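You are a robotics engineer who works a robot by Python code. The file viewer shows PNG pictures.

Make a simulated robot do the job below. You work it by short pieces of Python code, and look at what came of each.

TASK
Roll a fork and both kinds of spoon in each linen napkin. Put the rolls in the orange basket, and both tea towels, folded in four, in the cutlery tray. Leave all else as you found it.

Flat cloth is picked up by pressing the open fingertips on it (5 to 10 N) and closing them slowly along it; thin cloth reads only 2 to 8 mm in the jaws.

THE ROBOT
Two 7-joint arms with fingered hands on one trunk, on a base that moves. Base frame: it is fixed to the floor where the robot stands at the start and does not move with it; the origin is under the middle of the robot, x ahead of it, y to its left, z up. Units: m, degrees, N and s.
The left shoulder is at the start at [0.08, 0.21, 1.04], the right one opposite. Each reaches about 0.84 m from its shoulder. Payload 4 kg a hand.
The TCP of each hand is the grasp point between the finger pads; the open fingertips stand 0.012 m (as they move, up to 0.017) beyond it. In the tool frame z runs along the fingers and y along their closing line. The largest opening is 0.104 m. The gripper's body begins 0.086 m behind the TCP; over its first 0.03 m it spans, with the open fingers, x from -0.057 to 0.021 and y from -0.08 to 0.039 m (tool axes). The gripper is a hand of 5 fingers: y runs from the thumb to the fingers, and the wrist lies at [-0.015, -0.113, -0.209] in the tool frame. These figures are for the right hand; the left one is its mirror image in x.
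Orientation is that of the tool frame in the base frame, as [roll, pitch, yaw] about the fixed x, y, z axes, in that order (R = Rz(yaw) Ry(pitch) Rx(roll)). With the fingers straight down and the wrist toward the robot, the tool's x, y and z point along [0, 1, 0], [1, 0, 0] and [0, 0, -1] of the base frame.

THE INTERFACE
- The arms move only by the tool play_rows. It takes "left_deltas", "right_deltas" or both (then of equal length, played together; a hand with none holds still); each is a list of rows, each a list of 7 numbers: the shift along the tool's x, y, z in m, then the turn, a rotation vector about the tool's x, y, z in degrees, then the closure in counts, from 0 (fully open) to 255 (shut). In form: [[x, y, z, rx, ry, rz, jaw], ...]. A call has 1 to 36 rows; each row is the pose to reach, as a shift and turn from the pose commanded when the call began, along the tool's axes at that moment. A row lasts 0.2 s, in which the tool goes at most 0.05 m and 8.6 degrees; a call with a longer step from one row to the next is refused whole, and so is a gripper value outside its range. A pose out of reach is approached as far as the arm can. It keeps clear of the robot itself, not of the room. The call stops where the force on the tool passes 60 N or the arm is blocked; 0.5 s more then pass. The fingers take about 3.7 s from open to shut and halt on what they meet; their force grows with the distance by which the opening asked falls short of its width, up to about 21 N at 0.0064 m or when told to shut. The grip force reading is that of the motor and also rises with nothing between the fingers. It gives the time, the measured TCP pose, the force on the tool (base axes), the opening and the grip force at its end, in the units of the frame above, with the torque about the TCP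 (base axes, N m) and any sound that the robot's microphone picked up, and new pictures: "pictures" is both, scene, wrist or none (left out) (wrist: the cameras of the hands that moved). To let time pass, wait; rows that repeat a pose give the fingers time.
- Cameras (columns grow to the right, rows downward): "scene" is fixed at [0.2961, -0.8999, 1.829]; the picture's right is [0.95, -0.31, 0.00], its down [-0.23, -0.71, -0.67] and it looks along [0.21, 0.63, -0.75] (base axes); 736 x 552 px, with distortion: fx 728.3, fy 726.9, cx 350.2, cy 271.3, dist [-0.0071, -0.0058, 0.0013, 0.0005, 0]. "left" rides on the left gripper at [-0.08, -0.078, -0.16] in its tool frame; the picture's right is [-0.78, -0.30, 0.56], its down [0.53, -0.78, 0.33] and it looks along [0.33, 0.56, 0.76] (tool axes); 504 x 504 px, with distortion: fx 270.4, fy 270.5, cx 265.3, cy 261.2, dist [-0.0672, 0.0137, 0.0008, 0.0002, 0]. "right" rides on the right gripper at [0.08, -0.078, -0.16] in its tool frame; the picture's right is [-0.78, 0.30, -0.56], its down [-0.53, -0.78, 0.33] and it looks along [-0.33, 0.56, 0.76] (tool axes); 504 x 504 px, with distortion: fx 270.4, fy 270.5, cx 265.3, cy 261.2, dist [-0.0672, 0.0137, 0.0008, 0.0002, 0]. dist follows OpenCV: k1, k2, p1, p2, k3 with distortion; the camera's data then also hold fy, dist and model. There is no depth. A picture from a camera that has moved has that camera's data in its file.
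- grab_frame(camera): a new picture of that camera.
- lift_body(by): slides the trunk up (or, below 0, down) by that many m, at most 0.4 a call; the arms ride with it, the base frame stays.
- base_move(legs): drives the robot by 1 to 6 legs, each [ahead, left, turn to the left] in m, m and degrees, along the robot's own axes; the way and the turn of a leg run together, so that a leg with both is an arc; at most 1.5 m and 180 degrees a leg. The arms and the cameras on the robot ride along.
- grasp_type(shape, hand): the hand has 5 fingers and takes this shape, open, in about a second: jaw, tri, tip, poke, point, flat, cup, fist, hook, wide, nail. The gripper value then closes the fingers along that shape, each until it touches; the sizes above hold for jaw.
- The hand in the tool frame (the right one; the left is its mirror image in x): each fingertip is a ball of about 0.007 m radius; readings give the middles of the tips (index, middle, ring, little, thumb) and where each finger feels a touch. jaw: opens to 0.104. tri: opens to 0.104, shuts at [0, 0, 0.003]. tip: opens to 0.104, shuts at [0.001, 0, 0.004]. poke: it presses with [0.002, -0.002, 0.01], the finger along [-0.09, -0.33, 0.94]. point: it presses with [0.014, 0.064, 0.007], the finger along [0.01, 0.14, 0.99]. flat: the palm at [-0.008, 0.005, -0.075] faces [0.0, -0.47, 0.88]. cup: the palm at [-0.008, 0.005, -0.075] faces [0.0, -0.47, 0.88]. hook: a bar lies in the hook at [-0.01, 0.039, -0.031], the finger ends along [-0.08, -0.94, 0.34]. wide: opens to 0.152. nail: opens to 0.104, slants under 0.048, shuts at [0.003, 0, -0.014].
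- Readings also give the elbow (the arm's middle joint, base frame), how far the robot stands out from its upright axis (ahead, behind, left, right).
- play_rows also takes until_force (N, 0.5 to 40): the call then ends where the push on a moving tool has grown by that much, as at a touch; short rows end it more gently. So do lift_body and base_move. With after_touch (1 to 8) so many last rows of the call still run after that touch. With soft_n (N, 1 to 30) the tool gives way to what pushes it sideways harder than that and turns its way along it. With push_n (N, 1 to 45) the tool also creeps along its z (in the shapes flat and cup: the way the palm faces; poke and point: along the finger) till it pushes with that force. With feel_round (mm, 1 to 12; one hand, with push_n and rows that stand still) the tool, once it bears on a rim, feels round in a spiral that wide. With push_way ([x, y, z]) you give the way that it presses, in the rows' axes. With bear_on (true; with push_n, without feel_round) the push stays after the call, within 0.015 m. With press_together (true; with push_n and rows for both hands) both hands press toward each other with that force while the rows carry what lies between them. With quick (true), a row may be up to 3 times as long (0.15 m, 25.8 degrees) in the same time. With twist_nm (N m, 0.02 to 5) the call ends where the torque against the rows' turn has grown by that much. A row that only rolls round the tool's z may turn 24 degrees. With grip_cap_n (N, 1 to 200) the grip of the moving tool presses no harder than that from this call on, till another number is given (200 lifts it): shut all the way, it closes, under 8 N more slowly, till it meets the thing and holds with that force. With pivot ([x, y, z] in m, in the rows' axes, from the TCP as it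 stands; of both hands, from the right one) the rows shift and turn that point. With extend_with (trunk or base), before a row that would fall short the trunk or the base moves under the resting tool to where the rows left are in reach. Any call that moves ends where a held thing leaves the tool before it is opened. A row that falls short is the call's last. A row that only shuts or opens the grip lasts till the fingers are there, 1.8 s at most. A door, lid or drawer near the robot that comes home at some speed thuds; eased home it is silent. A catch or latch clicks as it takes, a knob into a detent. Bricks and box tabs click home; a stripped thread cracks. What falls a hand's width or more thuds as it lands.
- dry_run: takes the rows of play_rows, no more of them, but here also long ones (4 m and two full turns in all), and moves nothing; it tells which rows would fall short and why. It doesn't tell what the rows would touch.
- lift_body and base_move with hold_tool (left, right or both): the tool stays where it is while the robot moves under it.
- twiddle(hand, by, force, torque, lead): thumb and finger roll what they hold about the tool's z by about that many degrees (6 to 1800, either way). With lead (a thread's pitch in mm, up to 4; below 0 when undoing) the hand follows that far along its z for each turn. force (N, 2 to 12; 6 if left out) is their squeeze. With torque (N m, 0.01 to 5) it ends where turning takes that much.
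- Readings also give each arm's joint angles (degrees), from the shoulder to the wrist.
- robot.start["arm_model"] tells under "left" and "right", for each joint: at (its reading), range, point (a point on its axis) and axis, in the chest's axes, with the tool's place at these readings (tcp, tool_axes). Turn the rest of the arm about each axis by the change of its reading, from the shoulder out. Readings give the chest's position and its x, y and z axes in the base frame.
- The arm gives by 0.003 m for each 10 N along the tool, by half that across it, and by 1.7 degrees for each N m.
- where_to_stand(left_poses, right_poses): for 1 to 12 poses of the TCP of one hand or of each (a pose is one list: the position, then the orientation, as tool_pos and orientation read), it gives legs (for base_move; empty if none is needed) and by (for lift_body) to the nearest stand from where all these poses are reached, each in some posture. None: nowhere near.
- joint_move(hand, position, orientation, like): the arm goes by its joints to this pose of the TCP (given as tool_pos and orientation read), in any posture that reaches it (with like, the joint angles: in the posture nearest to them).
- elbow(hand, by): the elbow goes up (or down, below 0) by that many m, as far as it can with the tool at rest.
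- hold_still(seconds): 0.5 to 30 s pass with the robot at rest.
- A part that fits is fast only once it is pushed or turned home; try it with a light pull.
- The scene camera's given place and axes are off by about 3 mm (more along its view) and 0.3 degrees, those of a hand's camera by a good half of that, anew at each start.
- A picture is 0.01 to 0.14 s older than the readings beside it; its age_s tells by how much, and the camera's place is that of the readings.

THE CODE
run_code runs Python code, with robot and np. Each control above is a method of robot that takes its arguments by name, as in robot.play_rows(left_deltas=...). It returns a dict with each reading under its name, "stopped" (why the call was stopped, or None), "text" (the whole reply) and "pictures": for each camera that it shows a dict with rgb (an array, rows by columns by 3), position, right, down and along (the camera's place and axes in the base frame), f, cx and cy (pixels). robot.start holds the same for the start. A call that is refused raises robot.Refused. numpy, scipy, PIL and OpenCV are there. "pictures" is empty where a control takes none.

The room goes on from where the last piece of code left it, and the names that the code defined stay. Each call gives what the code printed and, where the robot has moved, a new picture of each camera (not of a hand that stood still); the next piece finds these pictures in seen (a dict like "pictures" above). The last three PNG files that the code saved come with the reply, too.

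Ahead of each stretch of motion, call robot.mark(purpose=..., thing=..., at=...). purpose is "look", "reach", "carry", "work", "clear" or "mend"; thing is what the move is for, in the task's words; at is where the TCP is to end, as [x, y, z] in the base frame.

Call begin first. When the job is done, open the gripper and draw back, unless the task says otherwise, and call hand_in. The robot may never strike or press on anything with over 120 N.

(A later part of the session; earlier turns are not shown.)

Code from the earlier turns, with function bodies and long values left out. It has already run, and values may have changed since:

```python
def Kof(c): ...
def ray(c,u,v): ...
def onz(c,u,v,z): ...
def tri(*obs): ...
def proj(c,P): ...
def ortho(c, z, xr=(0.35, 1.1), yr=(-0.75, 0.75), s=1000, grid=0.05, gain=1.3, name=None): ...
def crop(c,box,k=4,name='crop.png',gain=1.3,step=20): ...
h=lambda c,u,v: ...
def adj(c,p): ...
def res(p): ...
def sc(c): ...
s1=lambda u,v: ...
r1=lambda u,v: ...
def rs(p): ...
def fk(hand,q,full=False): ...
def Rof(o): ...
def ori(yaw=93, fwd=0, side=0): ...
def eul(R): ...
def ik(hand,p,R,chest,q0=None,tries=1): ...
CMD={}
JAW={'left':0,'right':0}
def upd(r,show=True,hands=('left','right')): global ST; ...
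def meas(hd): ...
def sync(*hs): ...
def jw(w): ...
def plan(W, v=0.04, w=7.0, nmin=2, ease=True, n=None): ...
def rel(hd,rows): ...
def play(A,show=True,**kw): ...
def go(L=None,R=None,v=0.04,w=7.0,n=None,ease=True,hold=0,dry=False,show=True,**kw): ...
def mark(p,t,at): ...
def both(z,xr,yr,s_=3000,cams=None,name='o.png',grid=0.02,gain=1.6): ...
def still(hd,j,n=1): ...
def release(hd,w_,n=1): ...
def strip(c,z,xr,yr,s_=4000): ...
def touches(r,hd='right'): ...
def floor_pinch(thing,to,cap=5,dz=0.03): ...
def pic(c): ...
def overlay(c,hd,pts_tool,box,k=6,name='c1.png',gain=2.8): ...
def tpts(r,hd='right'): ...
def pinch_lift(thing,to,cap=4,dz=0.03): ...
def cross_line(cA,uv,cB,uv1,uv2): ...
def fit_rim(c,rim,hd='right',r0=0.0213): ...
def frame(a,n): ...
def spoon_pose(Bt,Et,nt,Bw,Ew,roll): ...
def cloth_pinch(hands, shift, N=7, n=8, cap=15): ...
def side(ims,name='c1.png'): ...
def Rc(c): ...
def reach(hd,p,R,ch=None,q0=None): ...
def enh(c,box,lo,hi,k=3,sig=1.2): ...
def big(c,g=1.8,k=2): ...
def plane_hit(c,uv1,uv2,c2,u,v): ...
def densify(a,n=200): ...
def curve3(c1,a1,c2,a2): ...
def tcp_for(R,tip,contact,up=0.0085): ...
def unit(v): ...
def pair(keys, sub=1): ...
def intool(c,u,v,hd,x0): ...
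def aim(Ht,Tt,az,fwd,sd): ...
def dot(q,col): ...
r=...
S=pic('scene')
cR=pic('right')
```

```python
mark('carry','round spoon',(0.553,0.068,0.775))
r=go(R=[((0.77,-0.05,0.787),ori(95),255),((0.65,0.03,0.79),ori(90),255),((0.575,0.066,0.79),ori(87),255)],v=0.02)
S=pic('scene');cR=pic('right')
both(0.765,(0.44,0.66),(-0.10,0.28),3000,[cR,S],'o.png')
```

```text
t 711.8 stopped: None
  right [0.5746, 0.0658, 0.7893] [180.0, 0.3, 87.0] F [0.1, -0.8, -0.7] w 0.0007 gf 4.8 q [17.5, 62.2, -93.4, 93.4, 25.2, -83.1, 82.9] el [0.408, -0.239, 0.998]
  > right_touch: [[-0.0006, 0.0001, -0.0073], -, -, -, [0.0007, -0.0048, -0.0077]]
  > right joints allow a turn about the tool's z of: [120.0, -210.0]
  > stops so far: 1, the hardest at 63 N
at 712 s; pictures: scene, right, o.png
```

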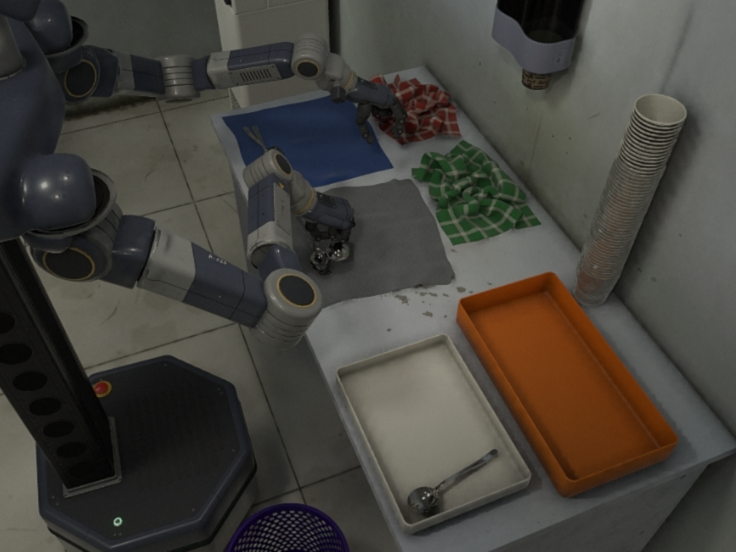

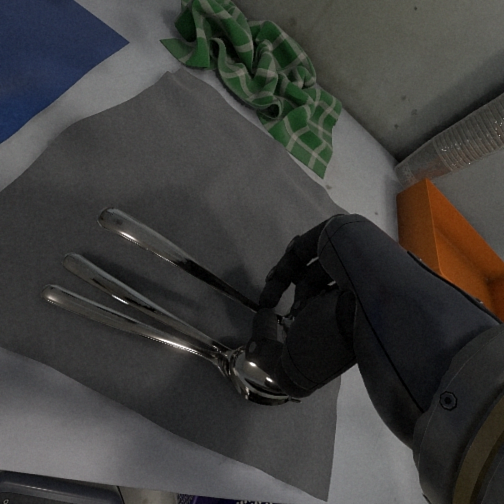

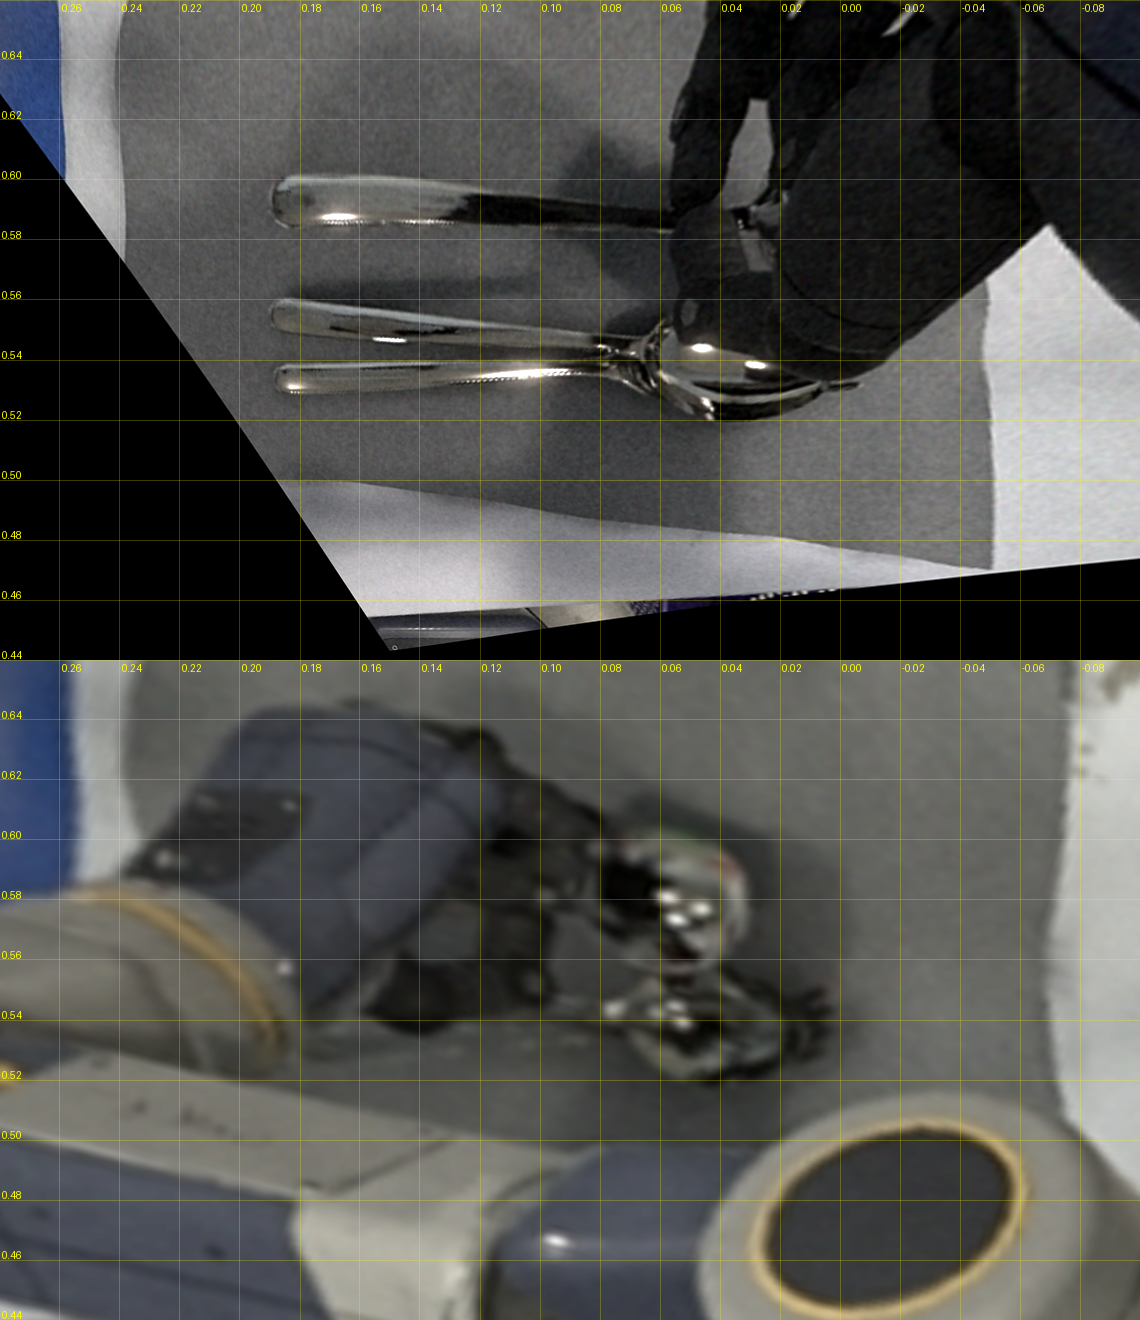

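```python
r=go(R=[((0.556,0.07,0.785),ori(90),255),((0.550,0.072,0.7695),ori(92),255)],v=0.008,until_force=6)
mark('clear','round spoon',(0.60,0.03,0.83))
r=play(still('right',jw(0.018),2),show=False)
r=go(R=[((0.551,0.071,0.80),None,jw(0.022)),((0.62,0.0,0.835),ori(93),jw(0.04))],v=0.025)
r=upd(robot.grasp_type(shape='tri',hand='right'),hands=('right',));JAW['right']=0;sync('right')
S=pic('scene');cR=pic('right');cL=pic('left')
both(0.76,(0.44,0.86),(-0.14,0.30),2000,[cR,S],'o.png')
crop(S,(265,190,365,300),7,'a.png',1.7,10)
```

```text
t 713.9 stopped: None
  right [0.5497, 0.0709, 0.7686] [179.9, 0.2, 92.1] F [0.5, -0.3, -0.5] w 0.0007 gf 4.7 q [19.6, 59.8, -98.3, 96.4, 21.9, -79.9, 82.8] el [0.4, -0.246, 0.989]
  > right_touch: [[0.0004, 0.0007, -0.0076], -, -, -, [0.0005, -0.0052, -0.0087]]
  > right joints allow a turn about the tool's z of: [120.0, -60.0]
  > stops so far: 1, the hardest at 63 N
t 718.3 stopped: None
  right [0.6196, -0.0003, 0.8347] [180.0, 0.2, 93.1] F [-0.7, -0.9, -1.5] w 0.0398 gf 0.0 q [30.4, 68.8, -90.0, 95.2, 35.5, -74.9, 65.3] el [0.392, -0.299, 1.029]
  > right joints allow a turn about the tool's z of: [140.0, -170.0]
  > stops so far: 1, the hardest at 63 N
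t 719.2 stopped: None
  right [0.6196, -0.0003, 0.8345] [180.0, 0.2, 93.1] F [-1.1, -1.0, -1.5] w 0.0968 gf 0.0 q [30.4, 68.8, -90.0, 95.1, 35.4, -74.9, 65.3] el [0.392, -0.299, 1.028]
  > stops so far: 1, the hardest at 63 N
at 719 s; pictures: scene, right, o.png, a.png
```

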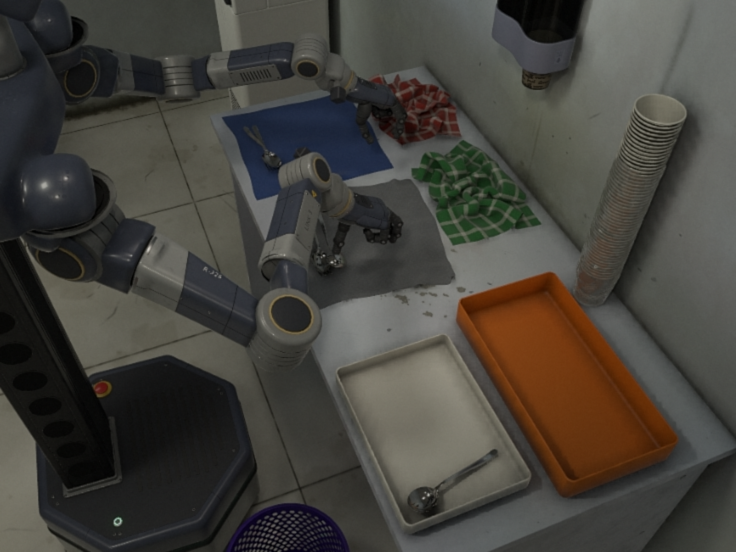

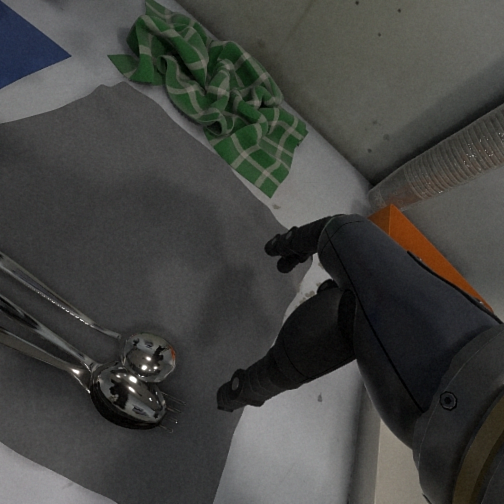

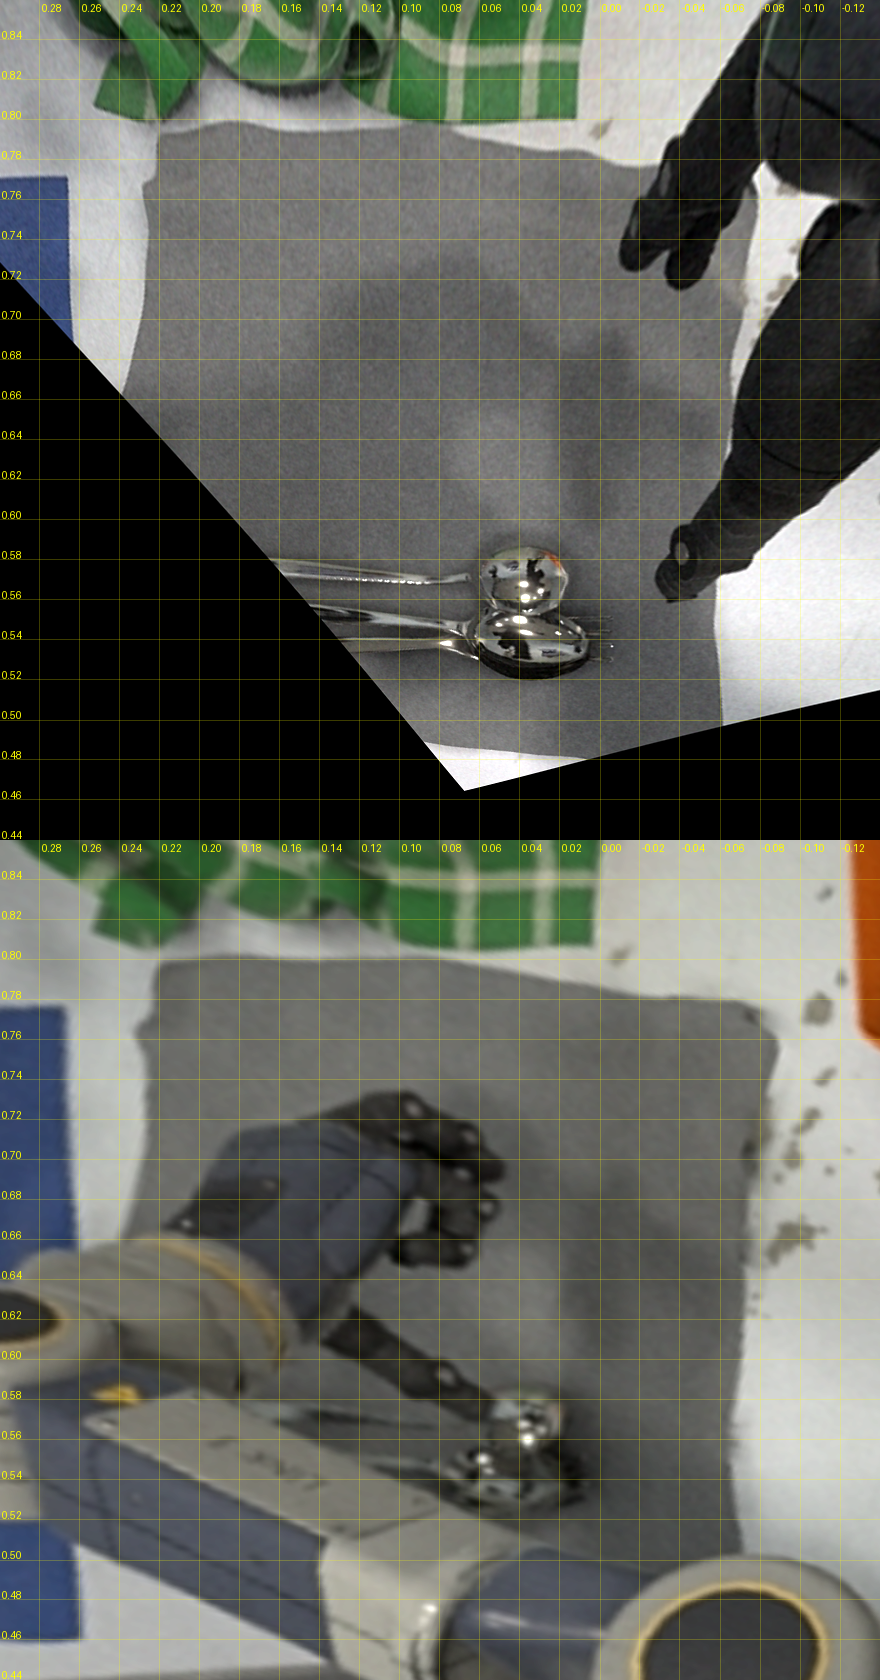

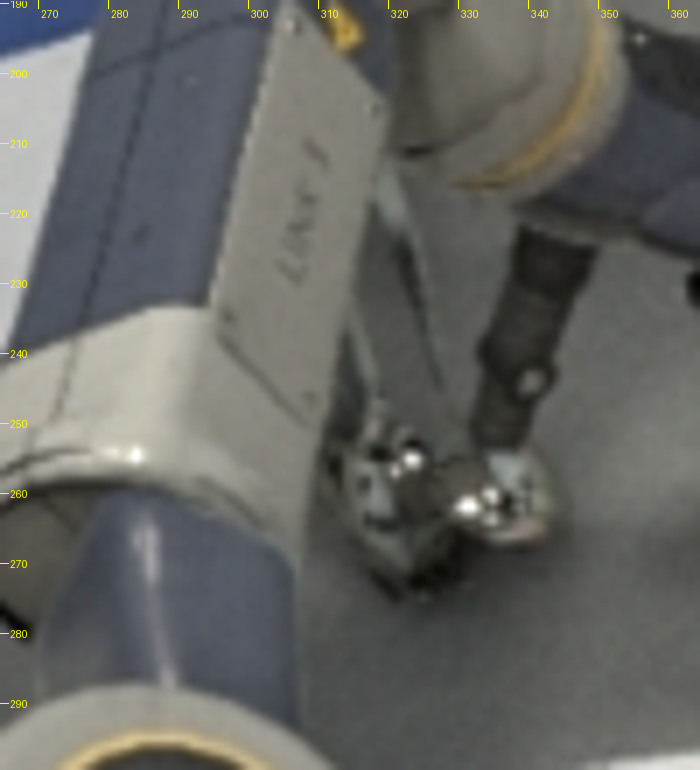

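```python
mark('reach','grey linen napkin',(0.744,-0.055,0.765))
r=go(L=[((0.764,0.209,0.795),ori(86,1.5,-3),jw(0.044))],R=[((0.744,-0.055,0.795),ori(86,1.5,2),jw(0.044))],v=0.03,n=10)
S=pic('scene');cR=pic('right');cL=pic('left')
a=ortho(cL,0.752,(0.68,0.85),(0.14,0.30),4500,0.01,2.0);b=ortho(cR,0.752,(0.68,0.85),(-0.13,0.03),4500,0.01,2.0)
side([a,b],'a.png')
both(0.756,(0.44,0.66),(-0.12,0.30),3000,[S],'o.png')
```

```text
t 721.7 stopped: None
  left [0.7643, 0.2095, 0.7952] [178.3, 3.2, 86.4] F [0.4, 0.9, 1.6] w 0.0431 gf 0.1 q [22.7, 58.4, -63.3, 58.8, 35.0, -56.7, 28.6] el [0.384, 0.393, 0.972]
  right [0.7439, -0.0551, 0.7955] [178.4, -2.1, 86.3] F [-0.6, 0.6, 0.4] w 0.0427 gf 0.0 q [25.4, 68.4, -86.3, 65.2, 39.2, -56.9, 55.2] el [0.404, -0.278, 1.026]
  > left joints allow a turn about the tool's z of: [70.0, -80.0]
  > right joints allow a turn about the tool's z of: [80.0, -90.0]
  > stops so far: 1, the hardest at 63 N
at 722 s; pictures: scene, right, left, a.png, o.png
```

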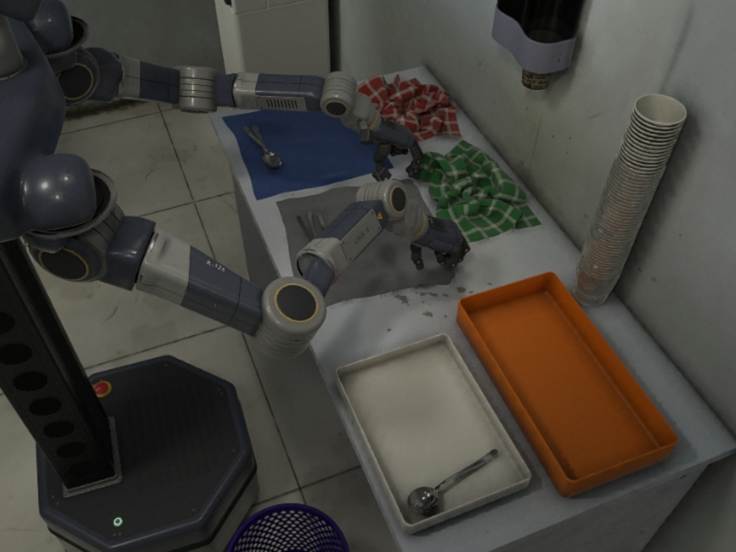

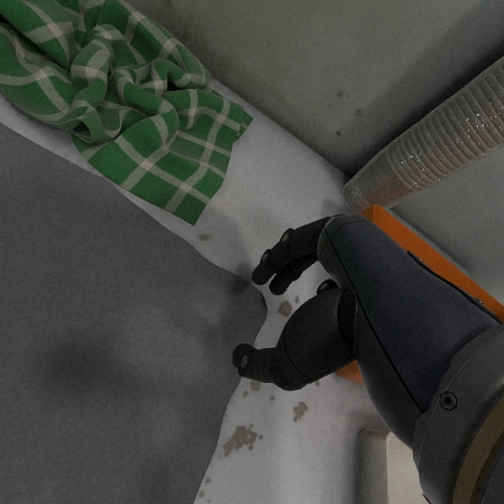

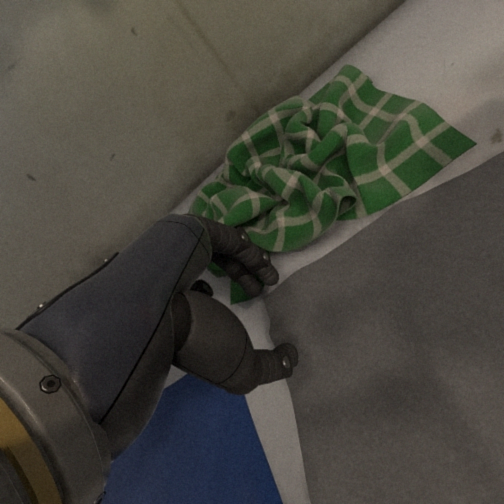

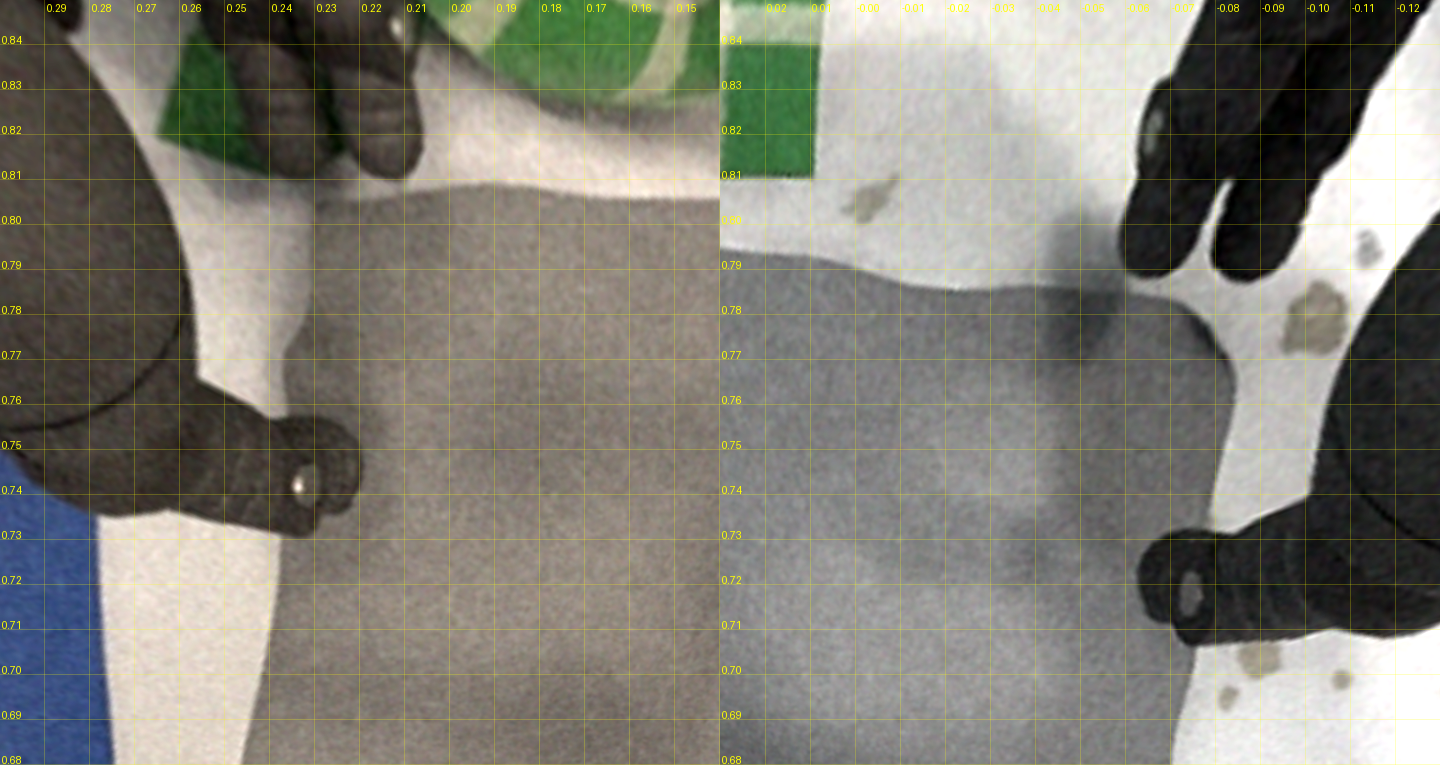

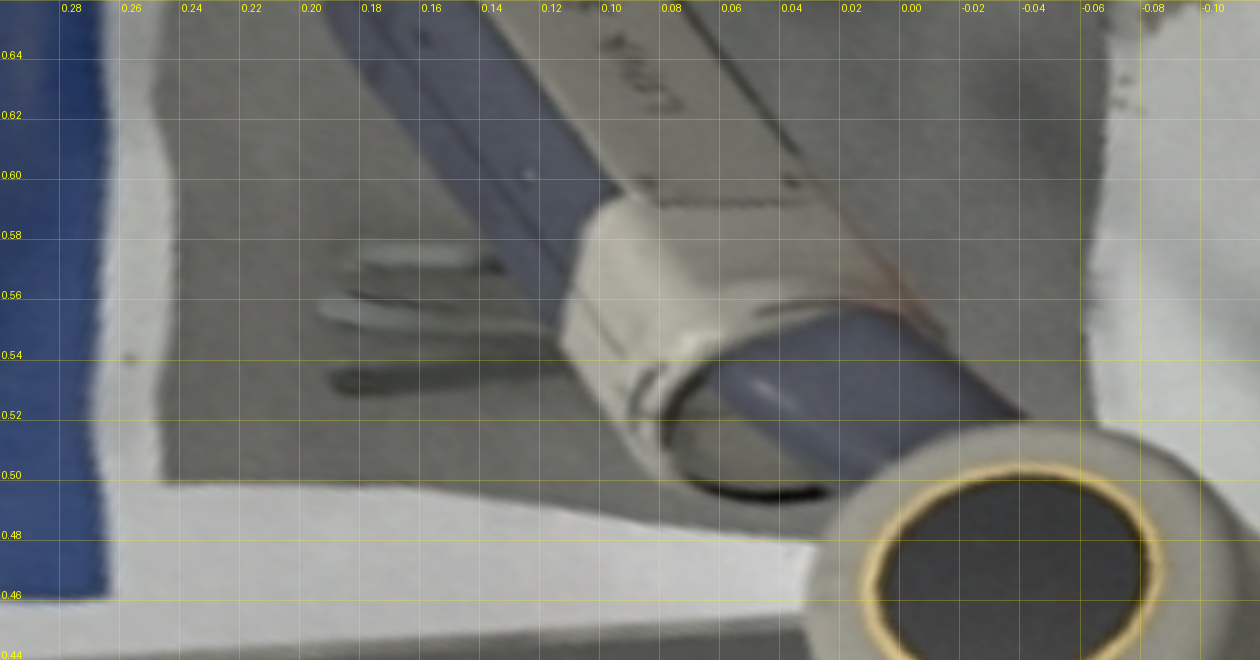

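```python
r=go(L=[((0.766,0.2115,0.7655),ori(86,1.5,-1),jw(0.044))],R=[((0.7455,-0.0575,0.7655),ori(86,1.5,1),jw(0.044))],v=0.012,show=False)
r=cloth_pinch(['left','right'],(0,0,0),N=10,n=11,cap=18)
S=pic('scene');cR=pic('right');cL=pic('left')
side([crop(cL,(180,220,400,420),4,None,2.0,20),crop(cR,(130,220,350,420),4,None,2.0,20)],'a.png')
```

```text
t 724.2 stopped: None
  left [0.7662, 0.2116, 0.7629] [178.3, 0.9, 86.4] F [0.6, 1.5, 9.4] w 0.044 gf 0.1 q [20.7, 57.3, -65.5, 53.6, 33.1, -52.2, 29.2] el [0.385, 0.384, 0.968]
  right [0.7455, -0.0567, 0.7627] [178.6, -1.3, 85.9] F [-1.9, -1.1, 10.6] w 0.0447 gf 0.0 q [23.2, 65.3, -86.9, 60.0, 36.7, -53.4, 55.1] el [0.403, -0.266, 1.011]
  > left_mean force: [0.4, 1.36, 5.25]
  > right_mean force: [-1.29, -0.7, 7.41]
  > left joints allow a turn about the tool's z of: [60.0, -70.0]
  > right joints allow a turn about the tool's z of: [70.0, -80.0]
  > stops so far: 1, the hardest at 63 N
t 729.9 stopped: None
  left [0.767, 0.2118, 0.7608] [177.6, 1.1, 86.4] F [0.1, 1.3, 11.3] w 0.0068 gf 18.0 q [20.8, 56.7, -65.5, 53.5, 32.5, -51.1, 29.4] el [0.383, 0.384, 0.966]
  right [0.747, -0.0564, 0.7606] [177.7, -1.4, 85.9] F [-1.0, 0.2, 10.5] w 0.0073 gf 18.3 q [23.3, 64.7, -86.9, 59.9, 35.1, -52.6, 56.0] el [0.401, -0.266, 1.008]
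  > left_mean force: [0.42, 0.48, 9.68]
  > right_mean force: [-0.97, 0.35, 9.3]
  > left joints allow a turn about the tool's z of: [60.0, -70.0]
  > right joints allow a turn about the tool's z of: [70.0, -80.0]
  > stops so far: 1, the hardest at 63 N
left [[-0.009, 0.01, 0.003], [0.0083, 0.0078, 0.002], [0.0258, -0.0038, -0.0667], [0.0362, -0.0051, -0.0714], [-0.0011, -0.0028, -0.0003]]
right [[0.0087, 0.0104, 0.0032], [-0.0088, 0.0081, 0.0017], [-0.0251, -0.0029, -0.065], [-0.0366, -0.0058, -0.0707], [0.0013, -0.0032, 0.0002]]
at 730 s; pictures: scene, right, left, a.png
```

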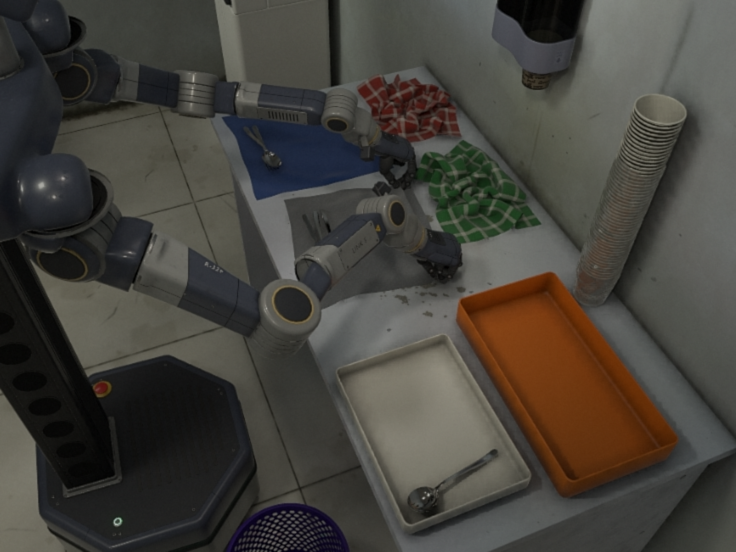

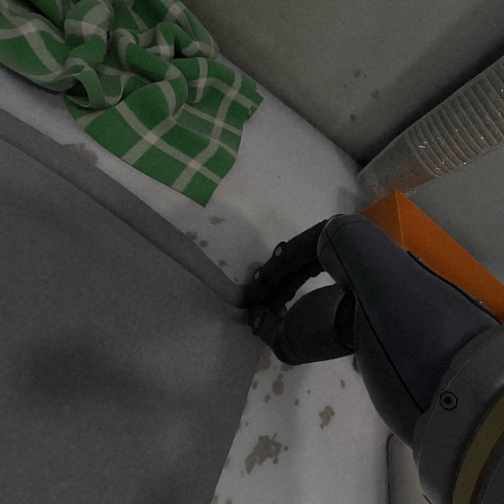

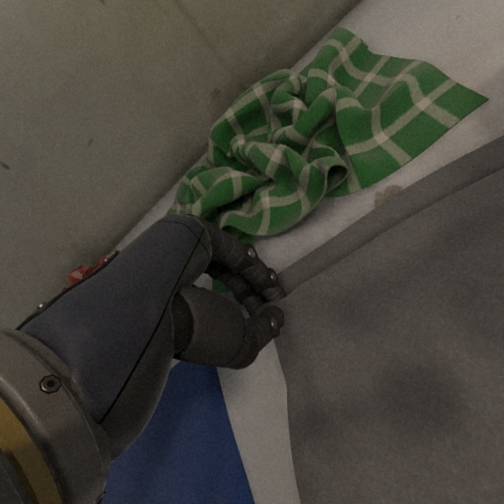

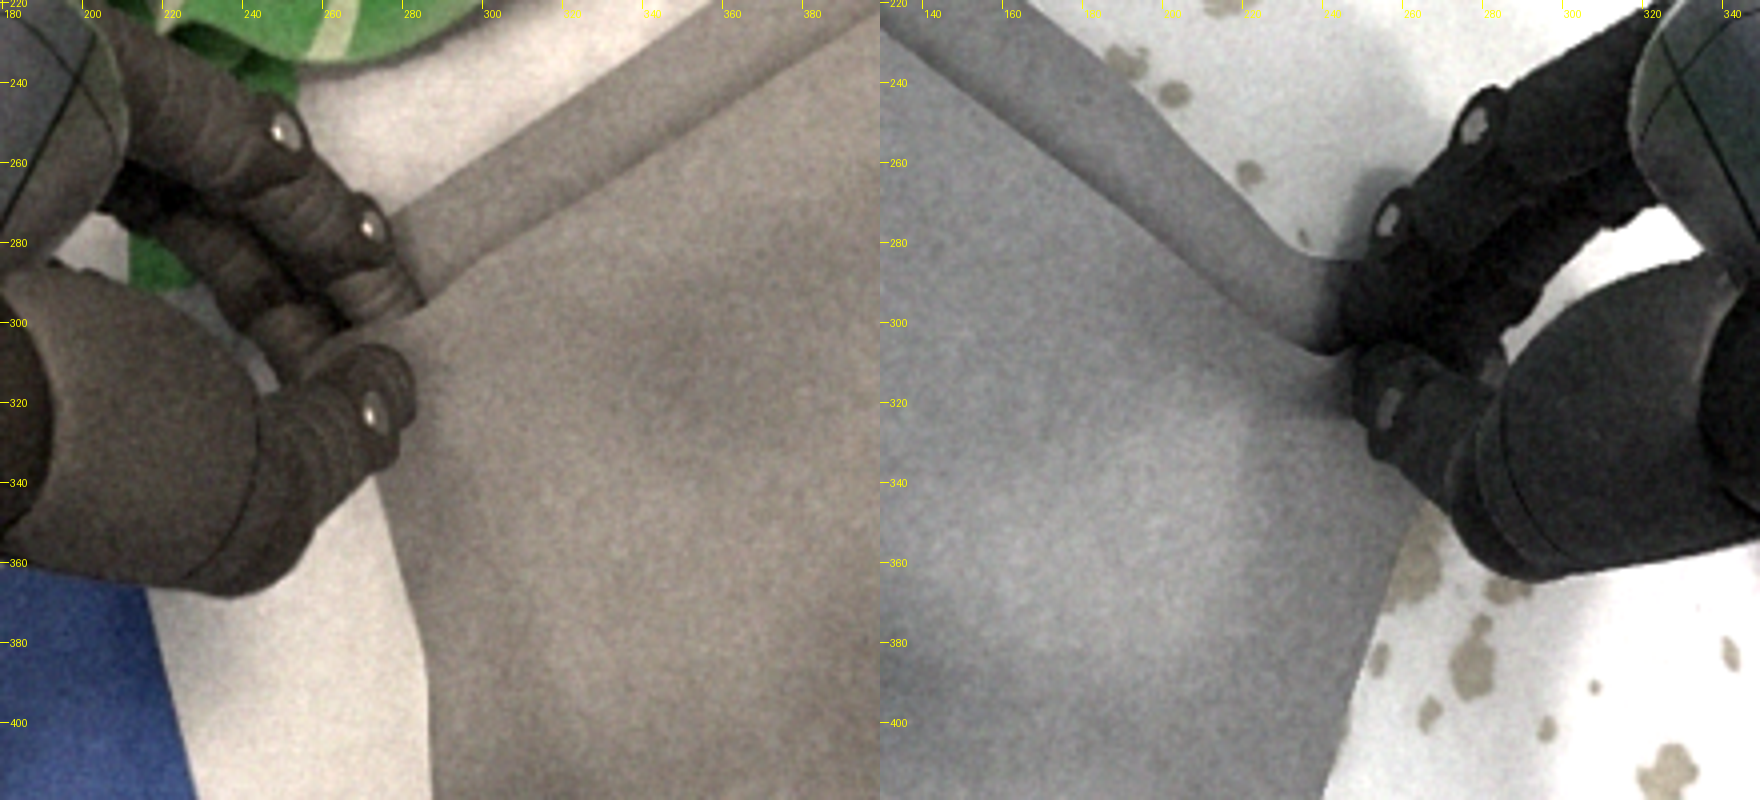

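```python
d_=unit((-0.075,-1,0));D0=0.269
RL0,RR0=ori(86,1.5,-1),ori(86,1.5,1)
def K(x,z,y=0.0775,fw=1.5,D=D0,sd=1): return ((x,y,z),d_,D,ori(86,fw,-sd),ori(86,fw,sd))
mark('work','grey linen napkin',(0.63,-0.056,0.93))
Lw,Rw=pair([K(0.762,0.785),K(0.792,0.815,0.075),K(0.765,0.858,0.077,3),K(0.715,0.893,0.081,5),K(0.66,0.908,0.085,6),K(0.645,0.922,0.086,6)])
r=go(L=Lw,R=Rw,v=0.018)
S=pic('scene');cR=pic('right');cL=pic('left')
crop(S,(260,130,440,320),5,'s.png',1.6,20)
both(0.76,(0.48,0.72),(-0.12,0.30),2500,[cL,cR],'o.png',gain=2)
```

```text
t 733.9 stopped: None
  left [0.6563, 0.2202, 0.9177] [174.8, 0.9, 85.8] F [-1.0, -0.7, 0.2] w 0.0062 gf 17.9 q [37.7, 59.6, -64.4, 97.6, 33.6, -82.0, 37.5] el [0.349, 0.45, 0.977]
  right [0.6356, -0.0481, 0.9152] [174.7, -0.6, 86.3] F [0.1, 0.2, -1.9] w 0.004 gf 17.5 q [36.4, 75.8, -82.9, 101.2, 38.7, -81.5, 66.6] el [0.383, -0.328, 1.06]
  > left joints allow a turn about the tool's z of: [150.0, -60.0]
  > right joints allow a turn about the tool's z of: [130.0, -200.0]
  > stops so far: 1, the hardest at 63 N
at 734 s; pictures: scene, right, left, s.png, o.png
```

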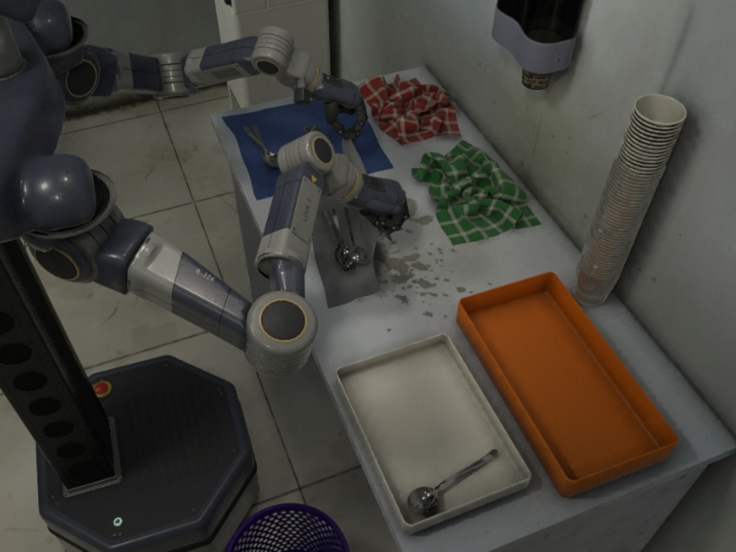

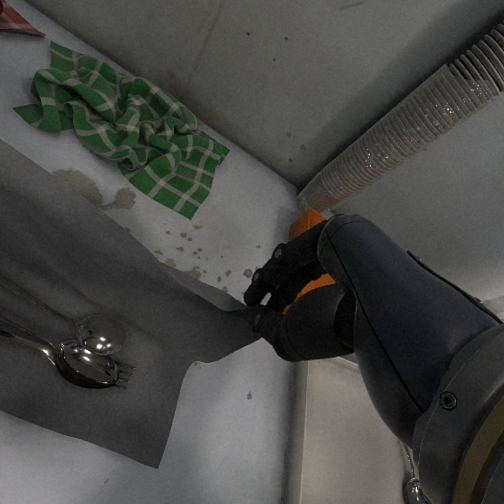

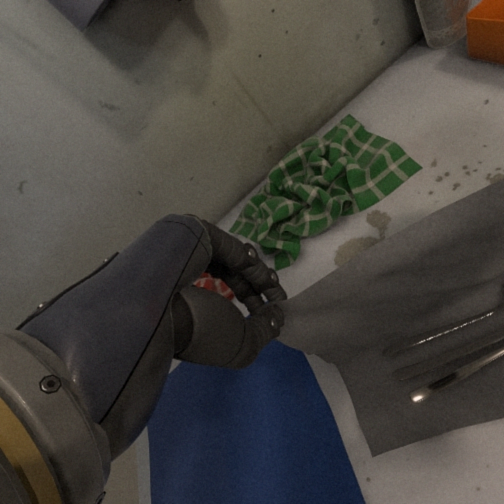

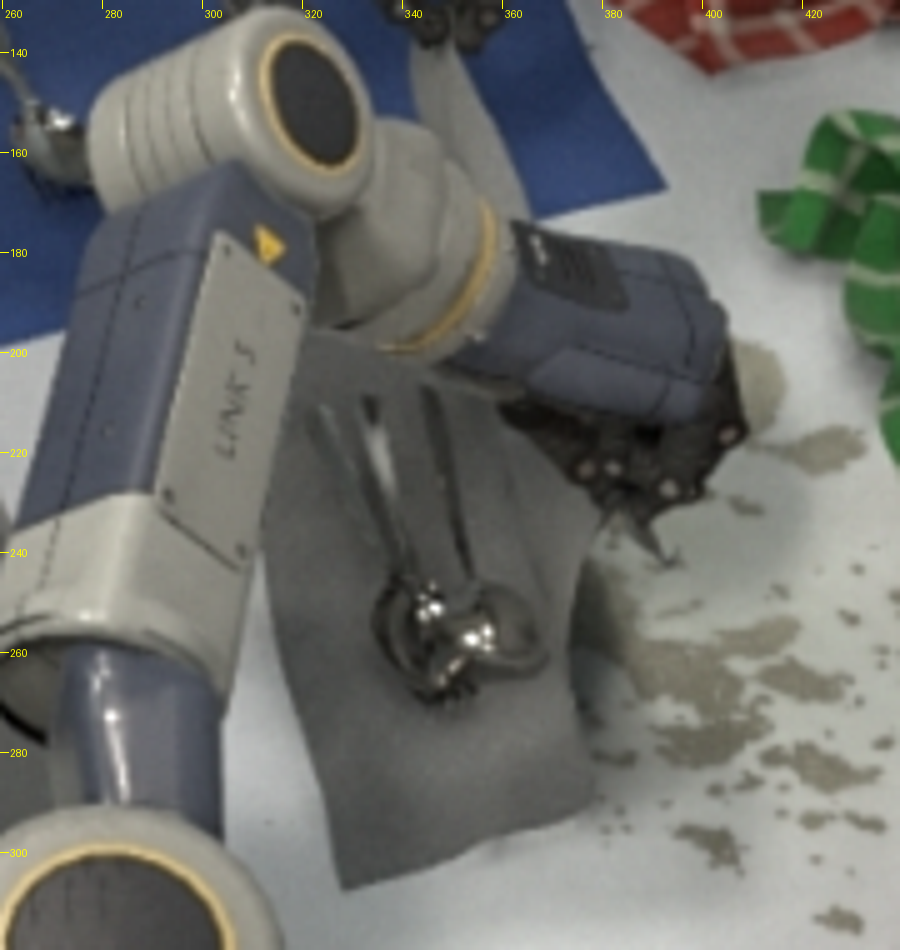

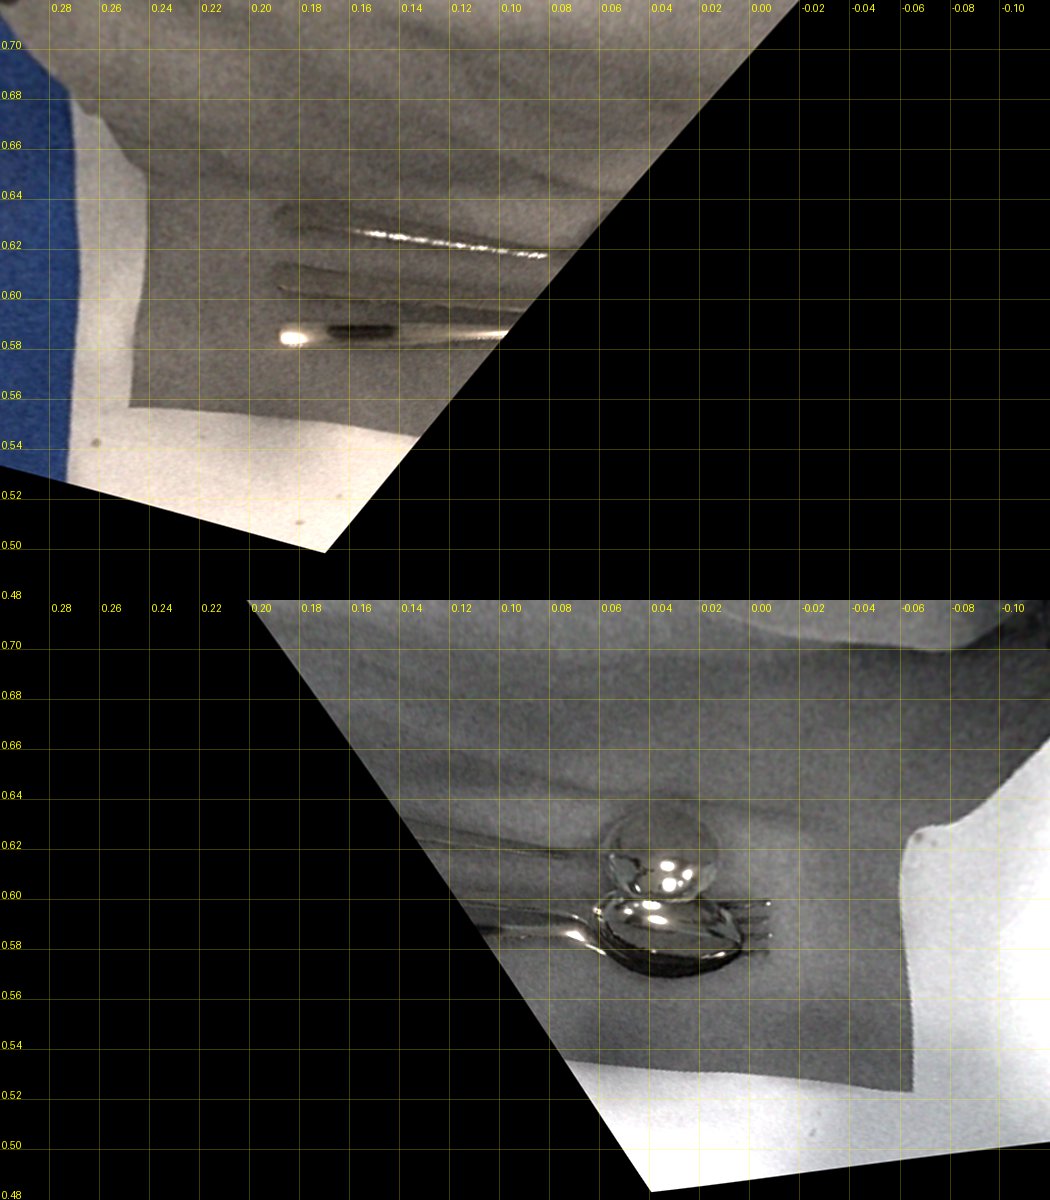

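```python
sync()
Lw,Rw=pair([K(0.626,0.942,0.0875,6,D=0.267)])
r=go(L=Lw,R=Rw,v=0.006)
S=pic('scene');cR=pic('right');cL=pic('left')
crop(S,(260,130,440,320),5,'s.png',1.6,20)
both(0.76,(0.48,0.72),(-0.12,0.30),2500,[cL,cR],'o.png',gain=2)
```

```text
t 738.2 stopped: None
  left [0.6364, 0.2207, 0.9409] [173.9, 1.1, 85.9] F [-0.1, 0.6, 0.4] w 0.0062 gf 18.2 q [39.4, 60.8, -63.6, 103.1, 35.0, -85.9, 39.3] el [0.347, 0.457, 0.984]
  right [0.6162, -0.0459, 0.9416] [174.2, -1.0, 86.2] F [0.5, -0.4, -1.5] w 0.004 gf 18.0 q [37.0, 77.5, -80.0, 106.1, 40.6, -86.2, 67.9] el [0.382, -0.332, 1.069]
  > left joints allow a turn about the tool's z of: [190.0, -140.0]
  > right joints allow a turn about the tool's z of: [120.0, -210.0]
  > stops so far: 1, the hardest at 63 N
at 738 s; pictures: scene, right, left, s.png, o.png
```

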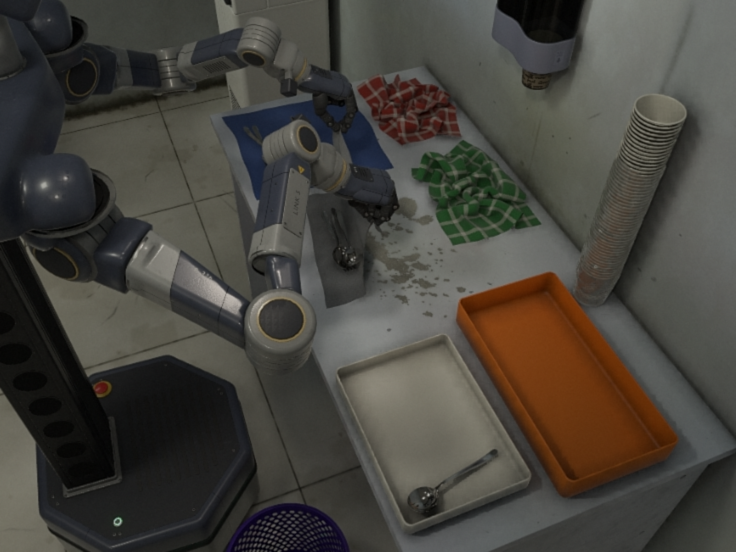

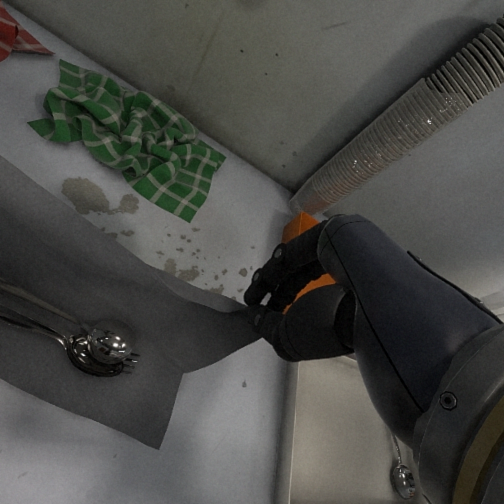

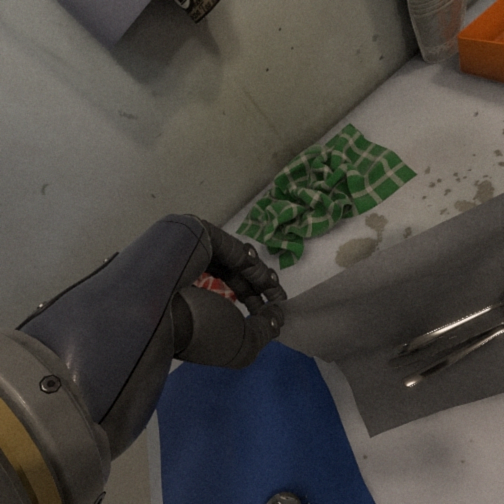

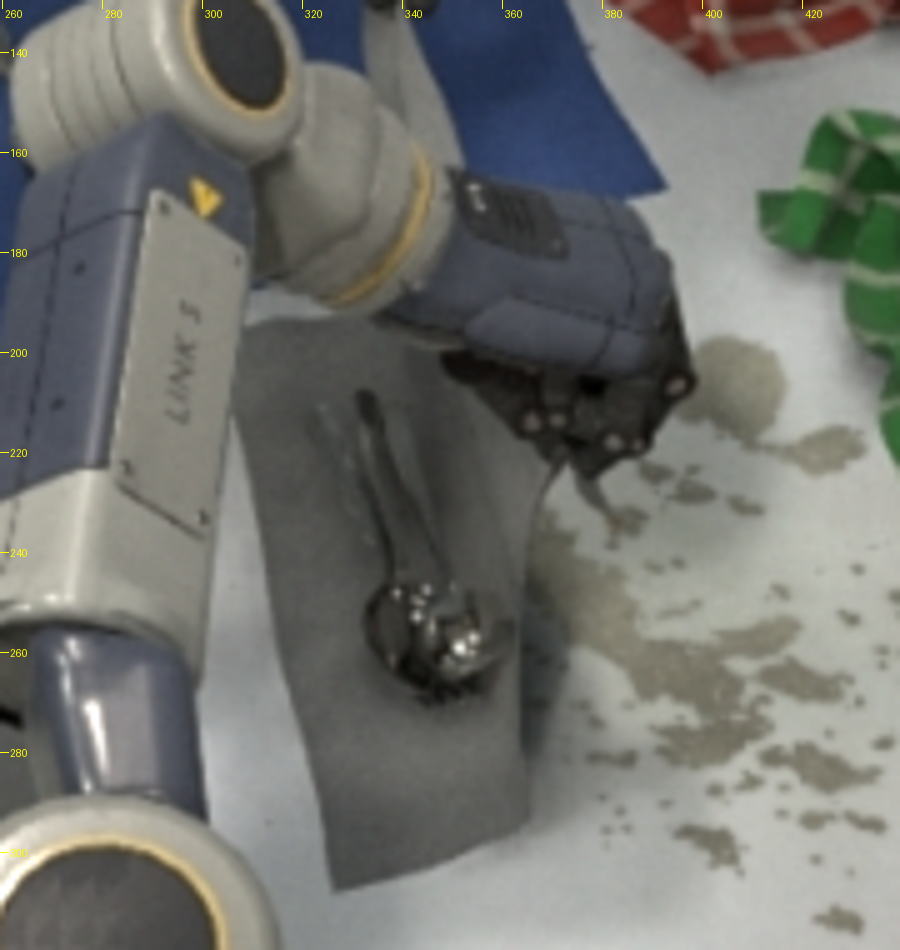

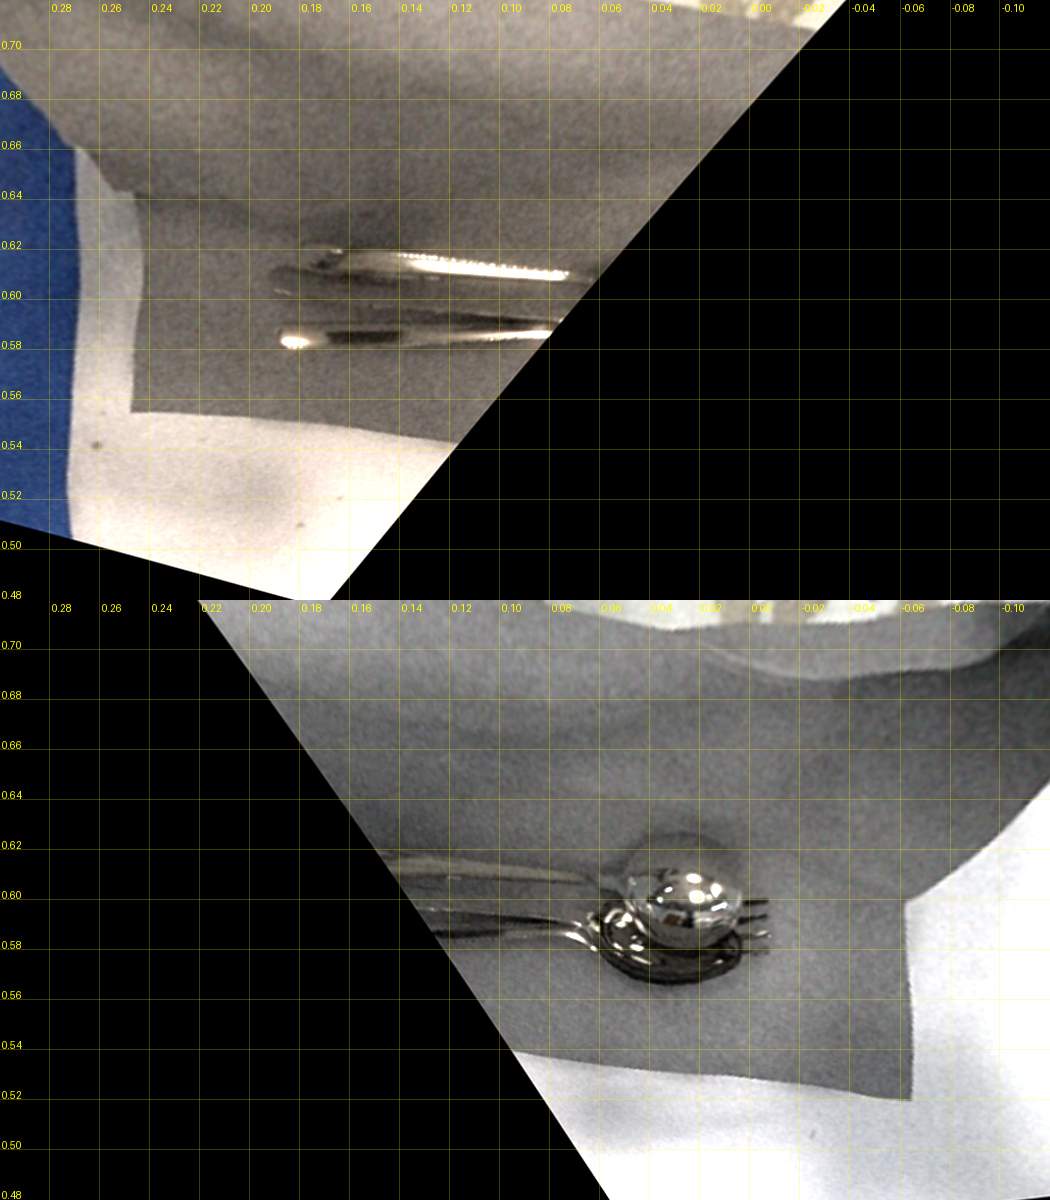

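```python
mark('work','grey linen napkin',(0.452,-0.036,0.783))
def K2(x,z,y,fw,sk,D=0.267): return ((x,y,z),unit((sk,-1,0)),D,ori(88,fw,-2),ori(88,fw,2))
Lw,Rw=pair([K2(0.575,0.932,0.091,9,-0.06),K2(0.52,0.902,0.094,13,-0.04),K2(0.478,0.852,0.096,17,-0.02),K2(0.452,0.785,0.098,20,0.0)])
r=go(L=Lw,R=Rw,v=0.02)
S=pic('scene');cR=pic('right');cL=pic('left')
crop(S,(230,130,410,330),5,'s.png',1.6,20)
both(0.755,(0.42,0.68),(-0.12,0.30),2500,[cL,cR],'o.png',gain=2)
```

```text
t 741.8 stopped: None
  left [0.4522, 0.2313, 0.7845] [160.2, 2.0, 87.4] F [-1.3, 0.5, 0.9] w 0.0062 gf 18.0 q [91.1, 53.1, -145.9, 128.1, -29.5, -58.9, 81.8] el [0.143, 0.5289, 0.97]
  right [0.4522, -0.0353, 0.7845] [160.4, -1.7, 88.6] F [-0.4, 0.2, -1.6] w 0.004 gf 17.7 q [48.4, 57.1, -137.8, 124.9, -20.7, -90.2, 105.9] el [0.323, -0.344, 0.987]
  > left joints allow a turn about the tool's z of: [100.0, -150.0]
  > right joints allow a turn about the tool's z of: [60.0, -350.0]
  > stops so far: 1, the hardest at 63 N
at 742 s; pictures: scene, right, left, s.png, o.png
```

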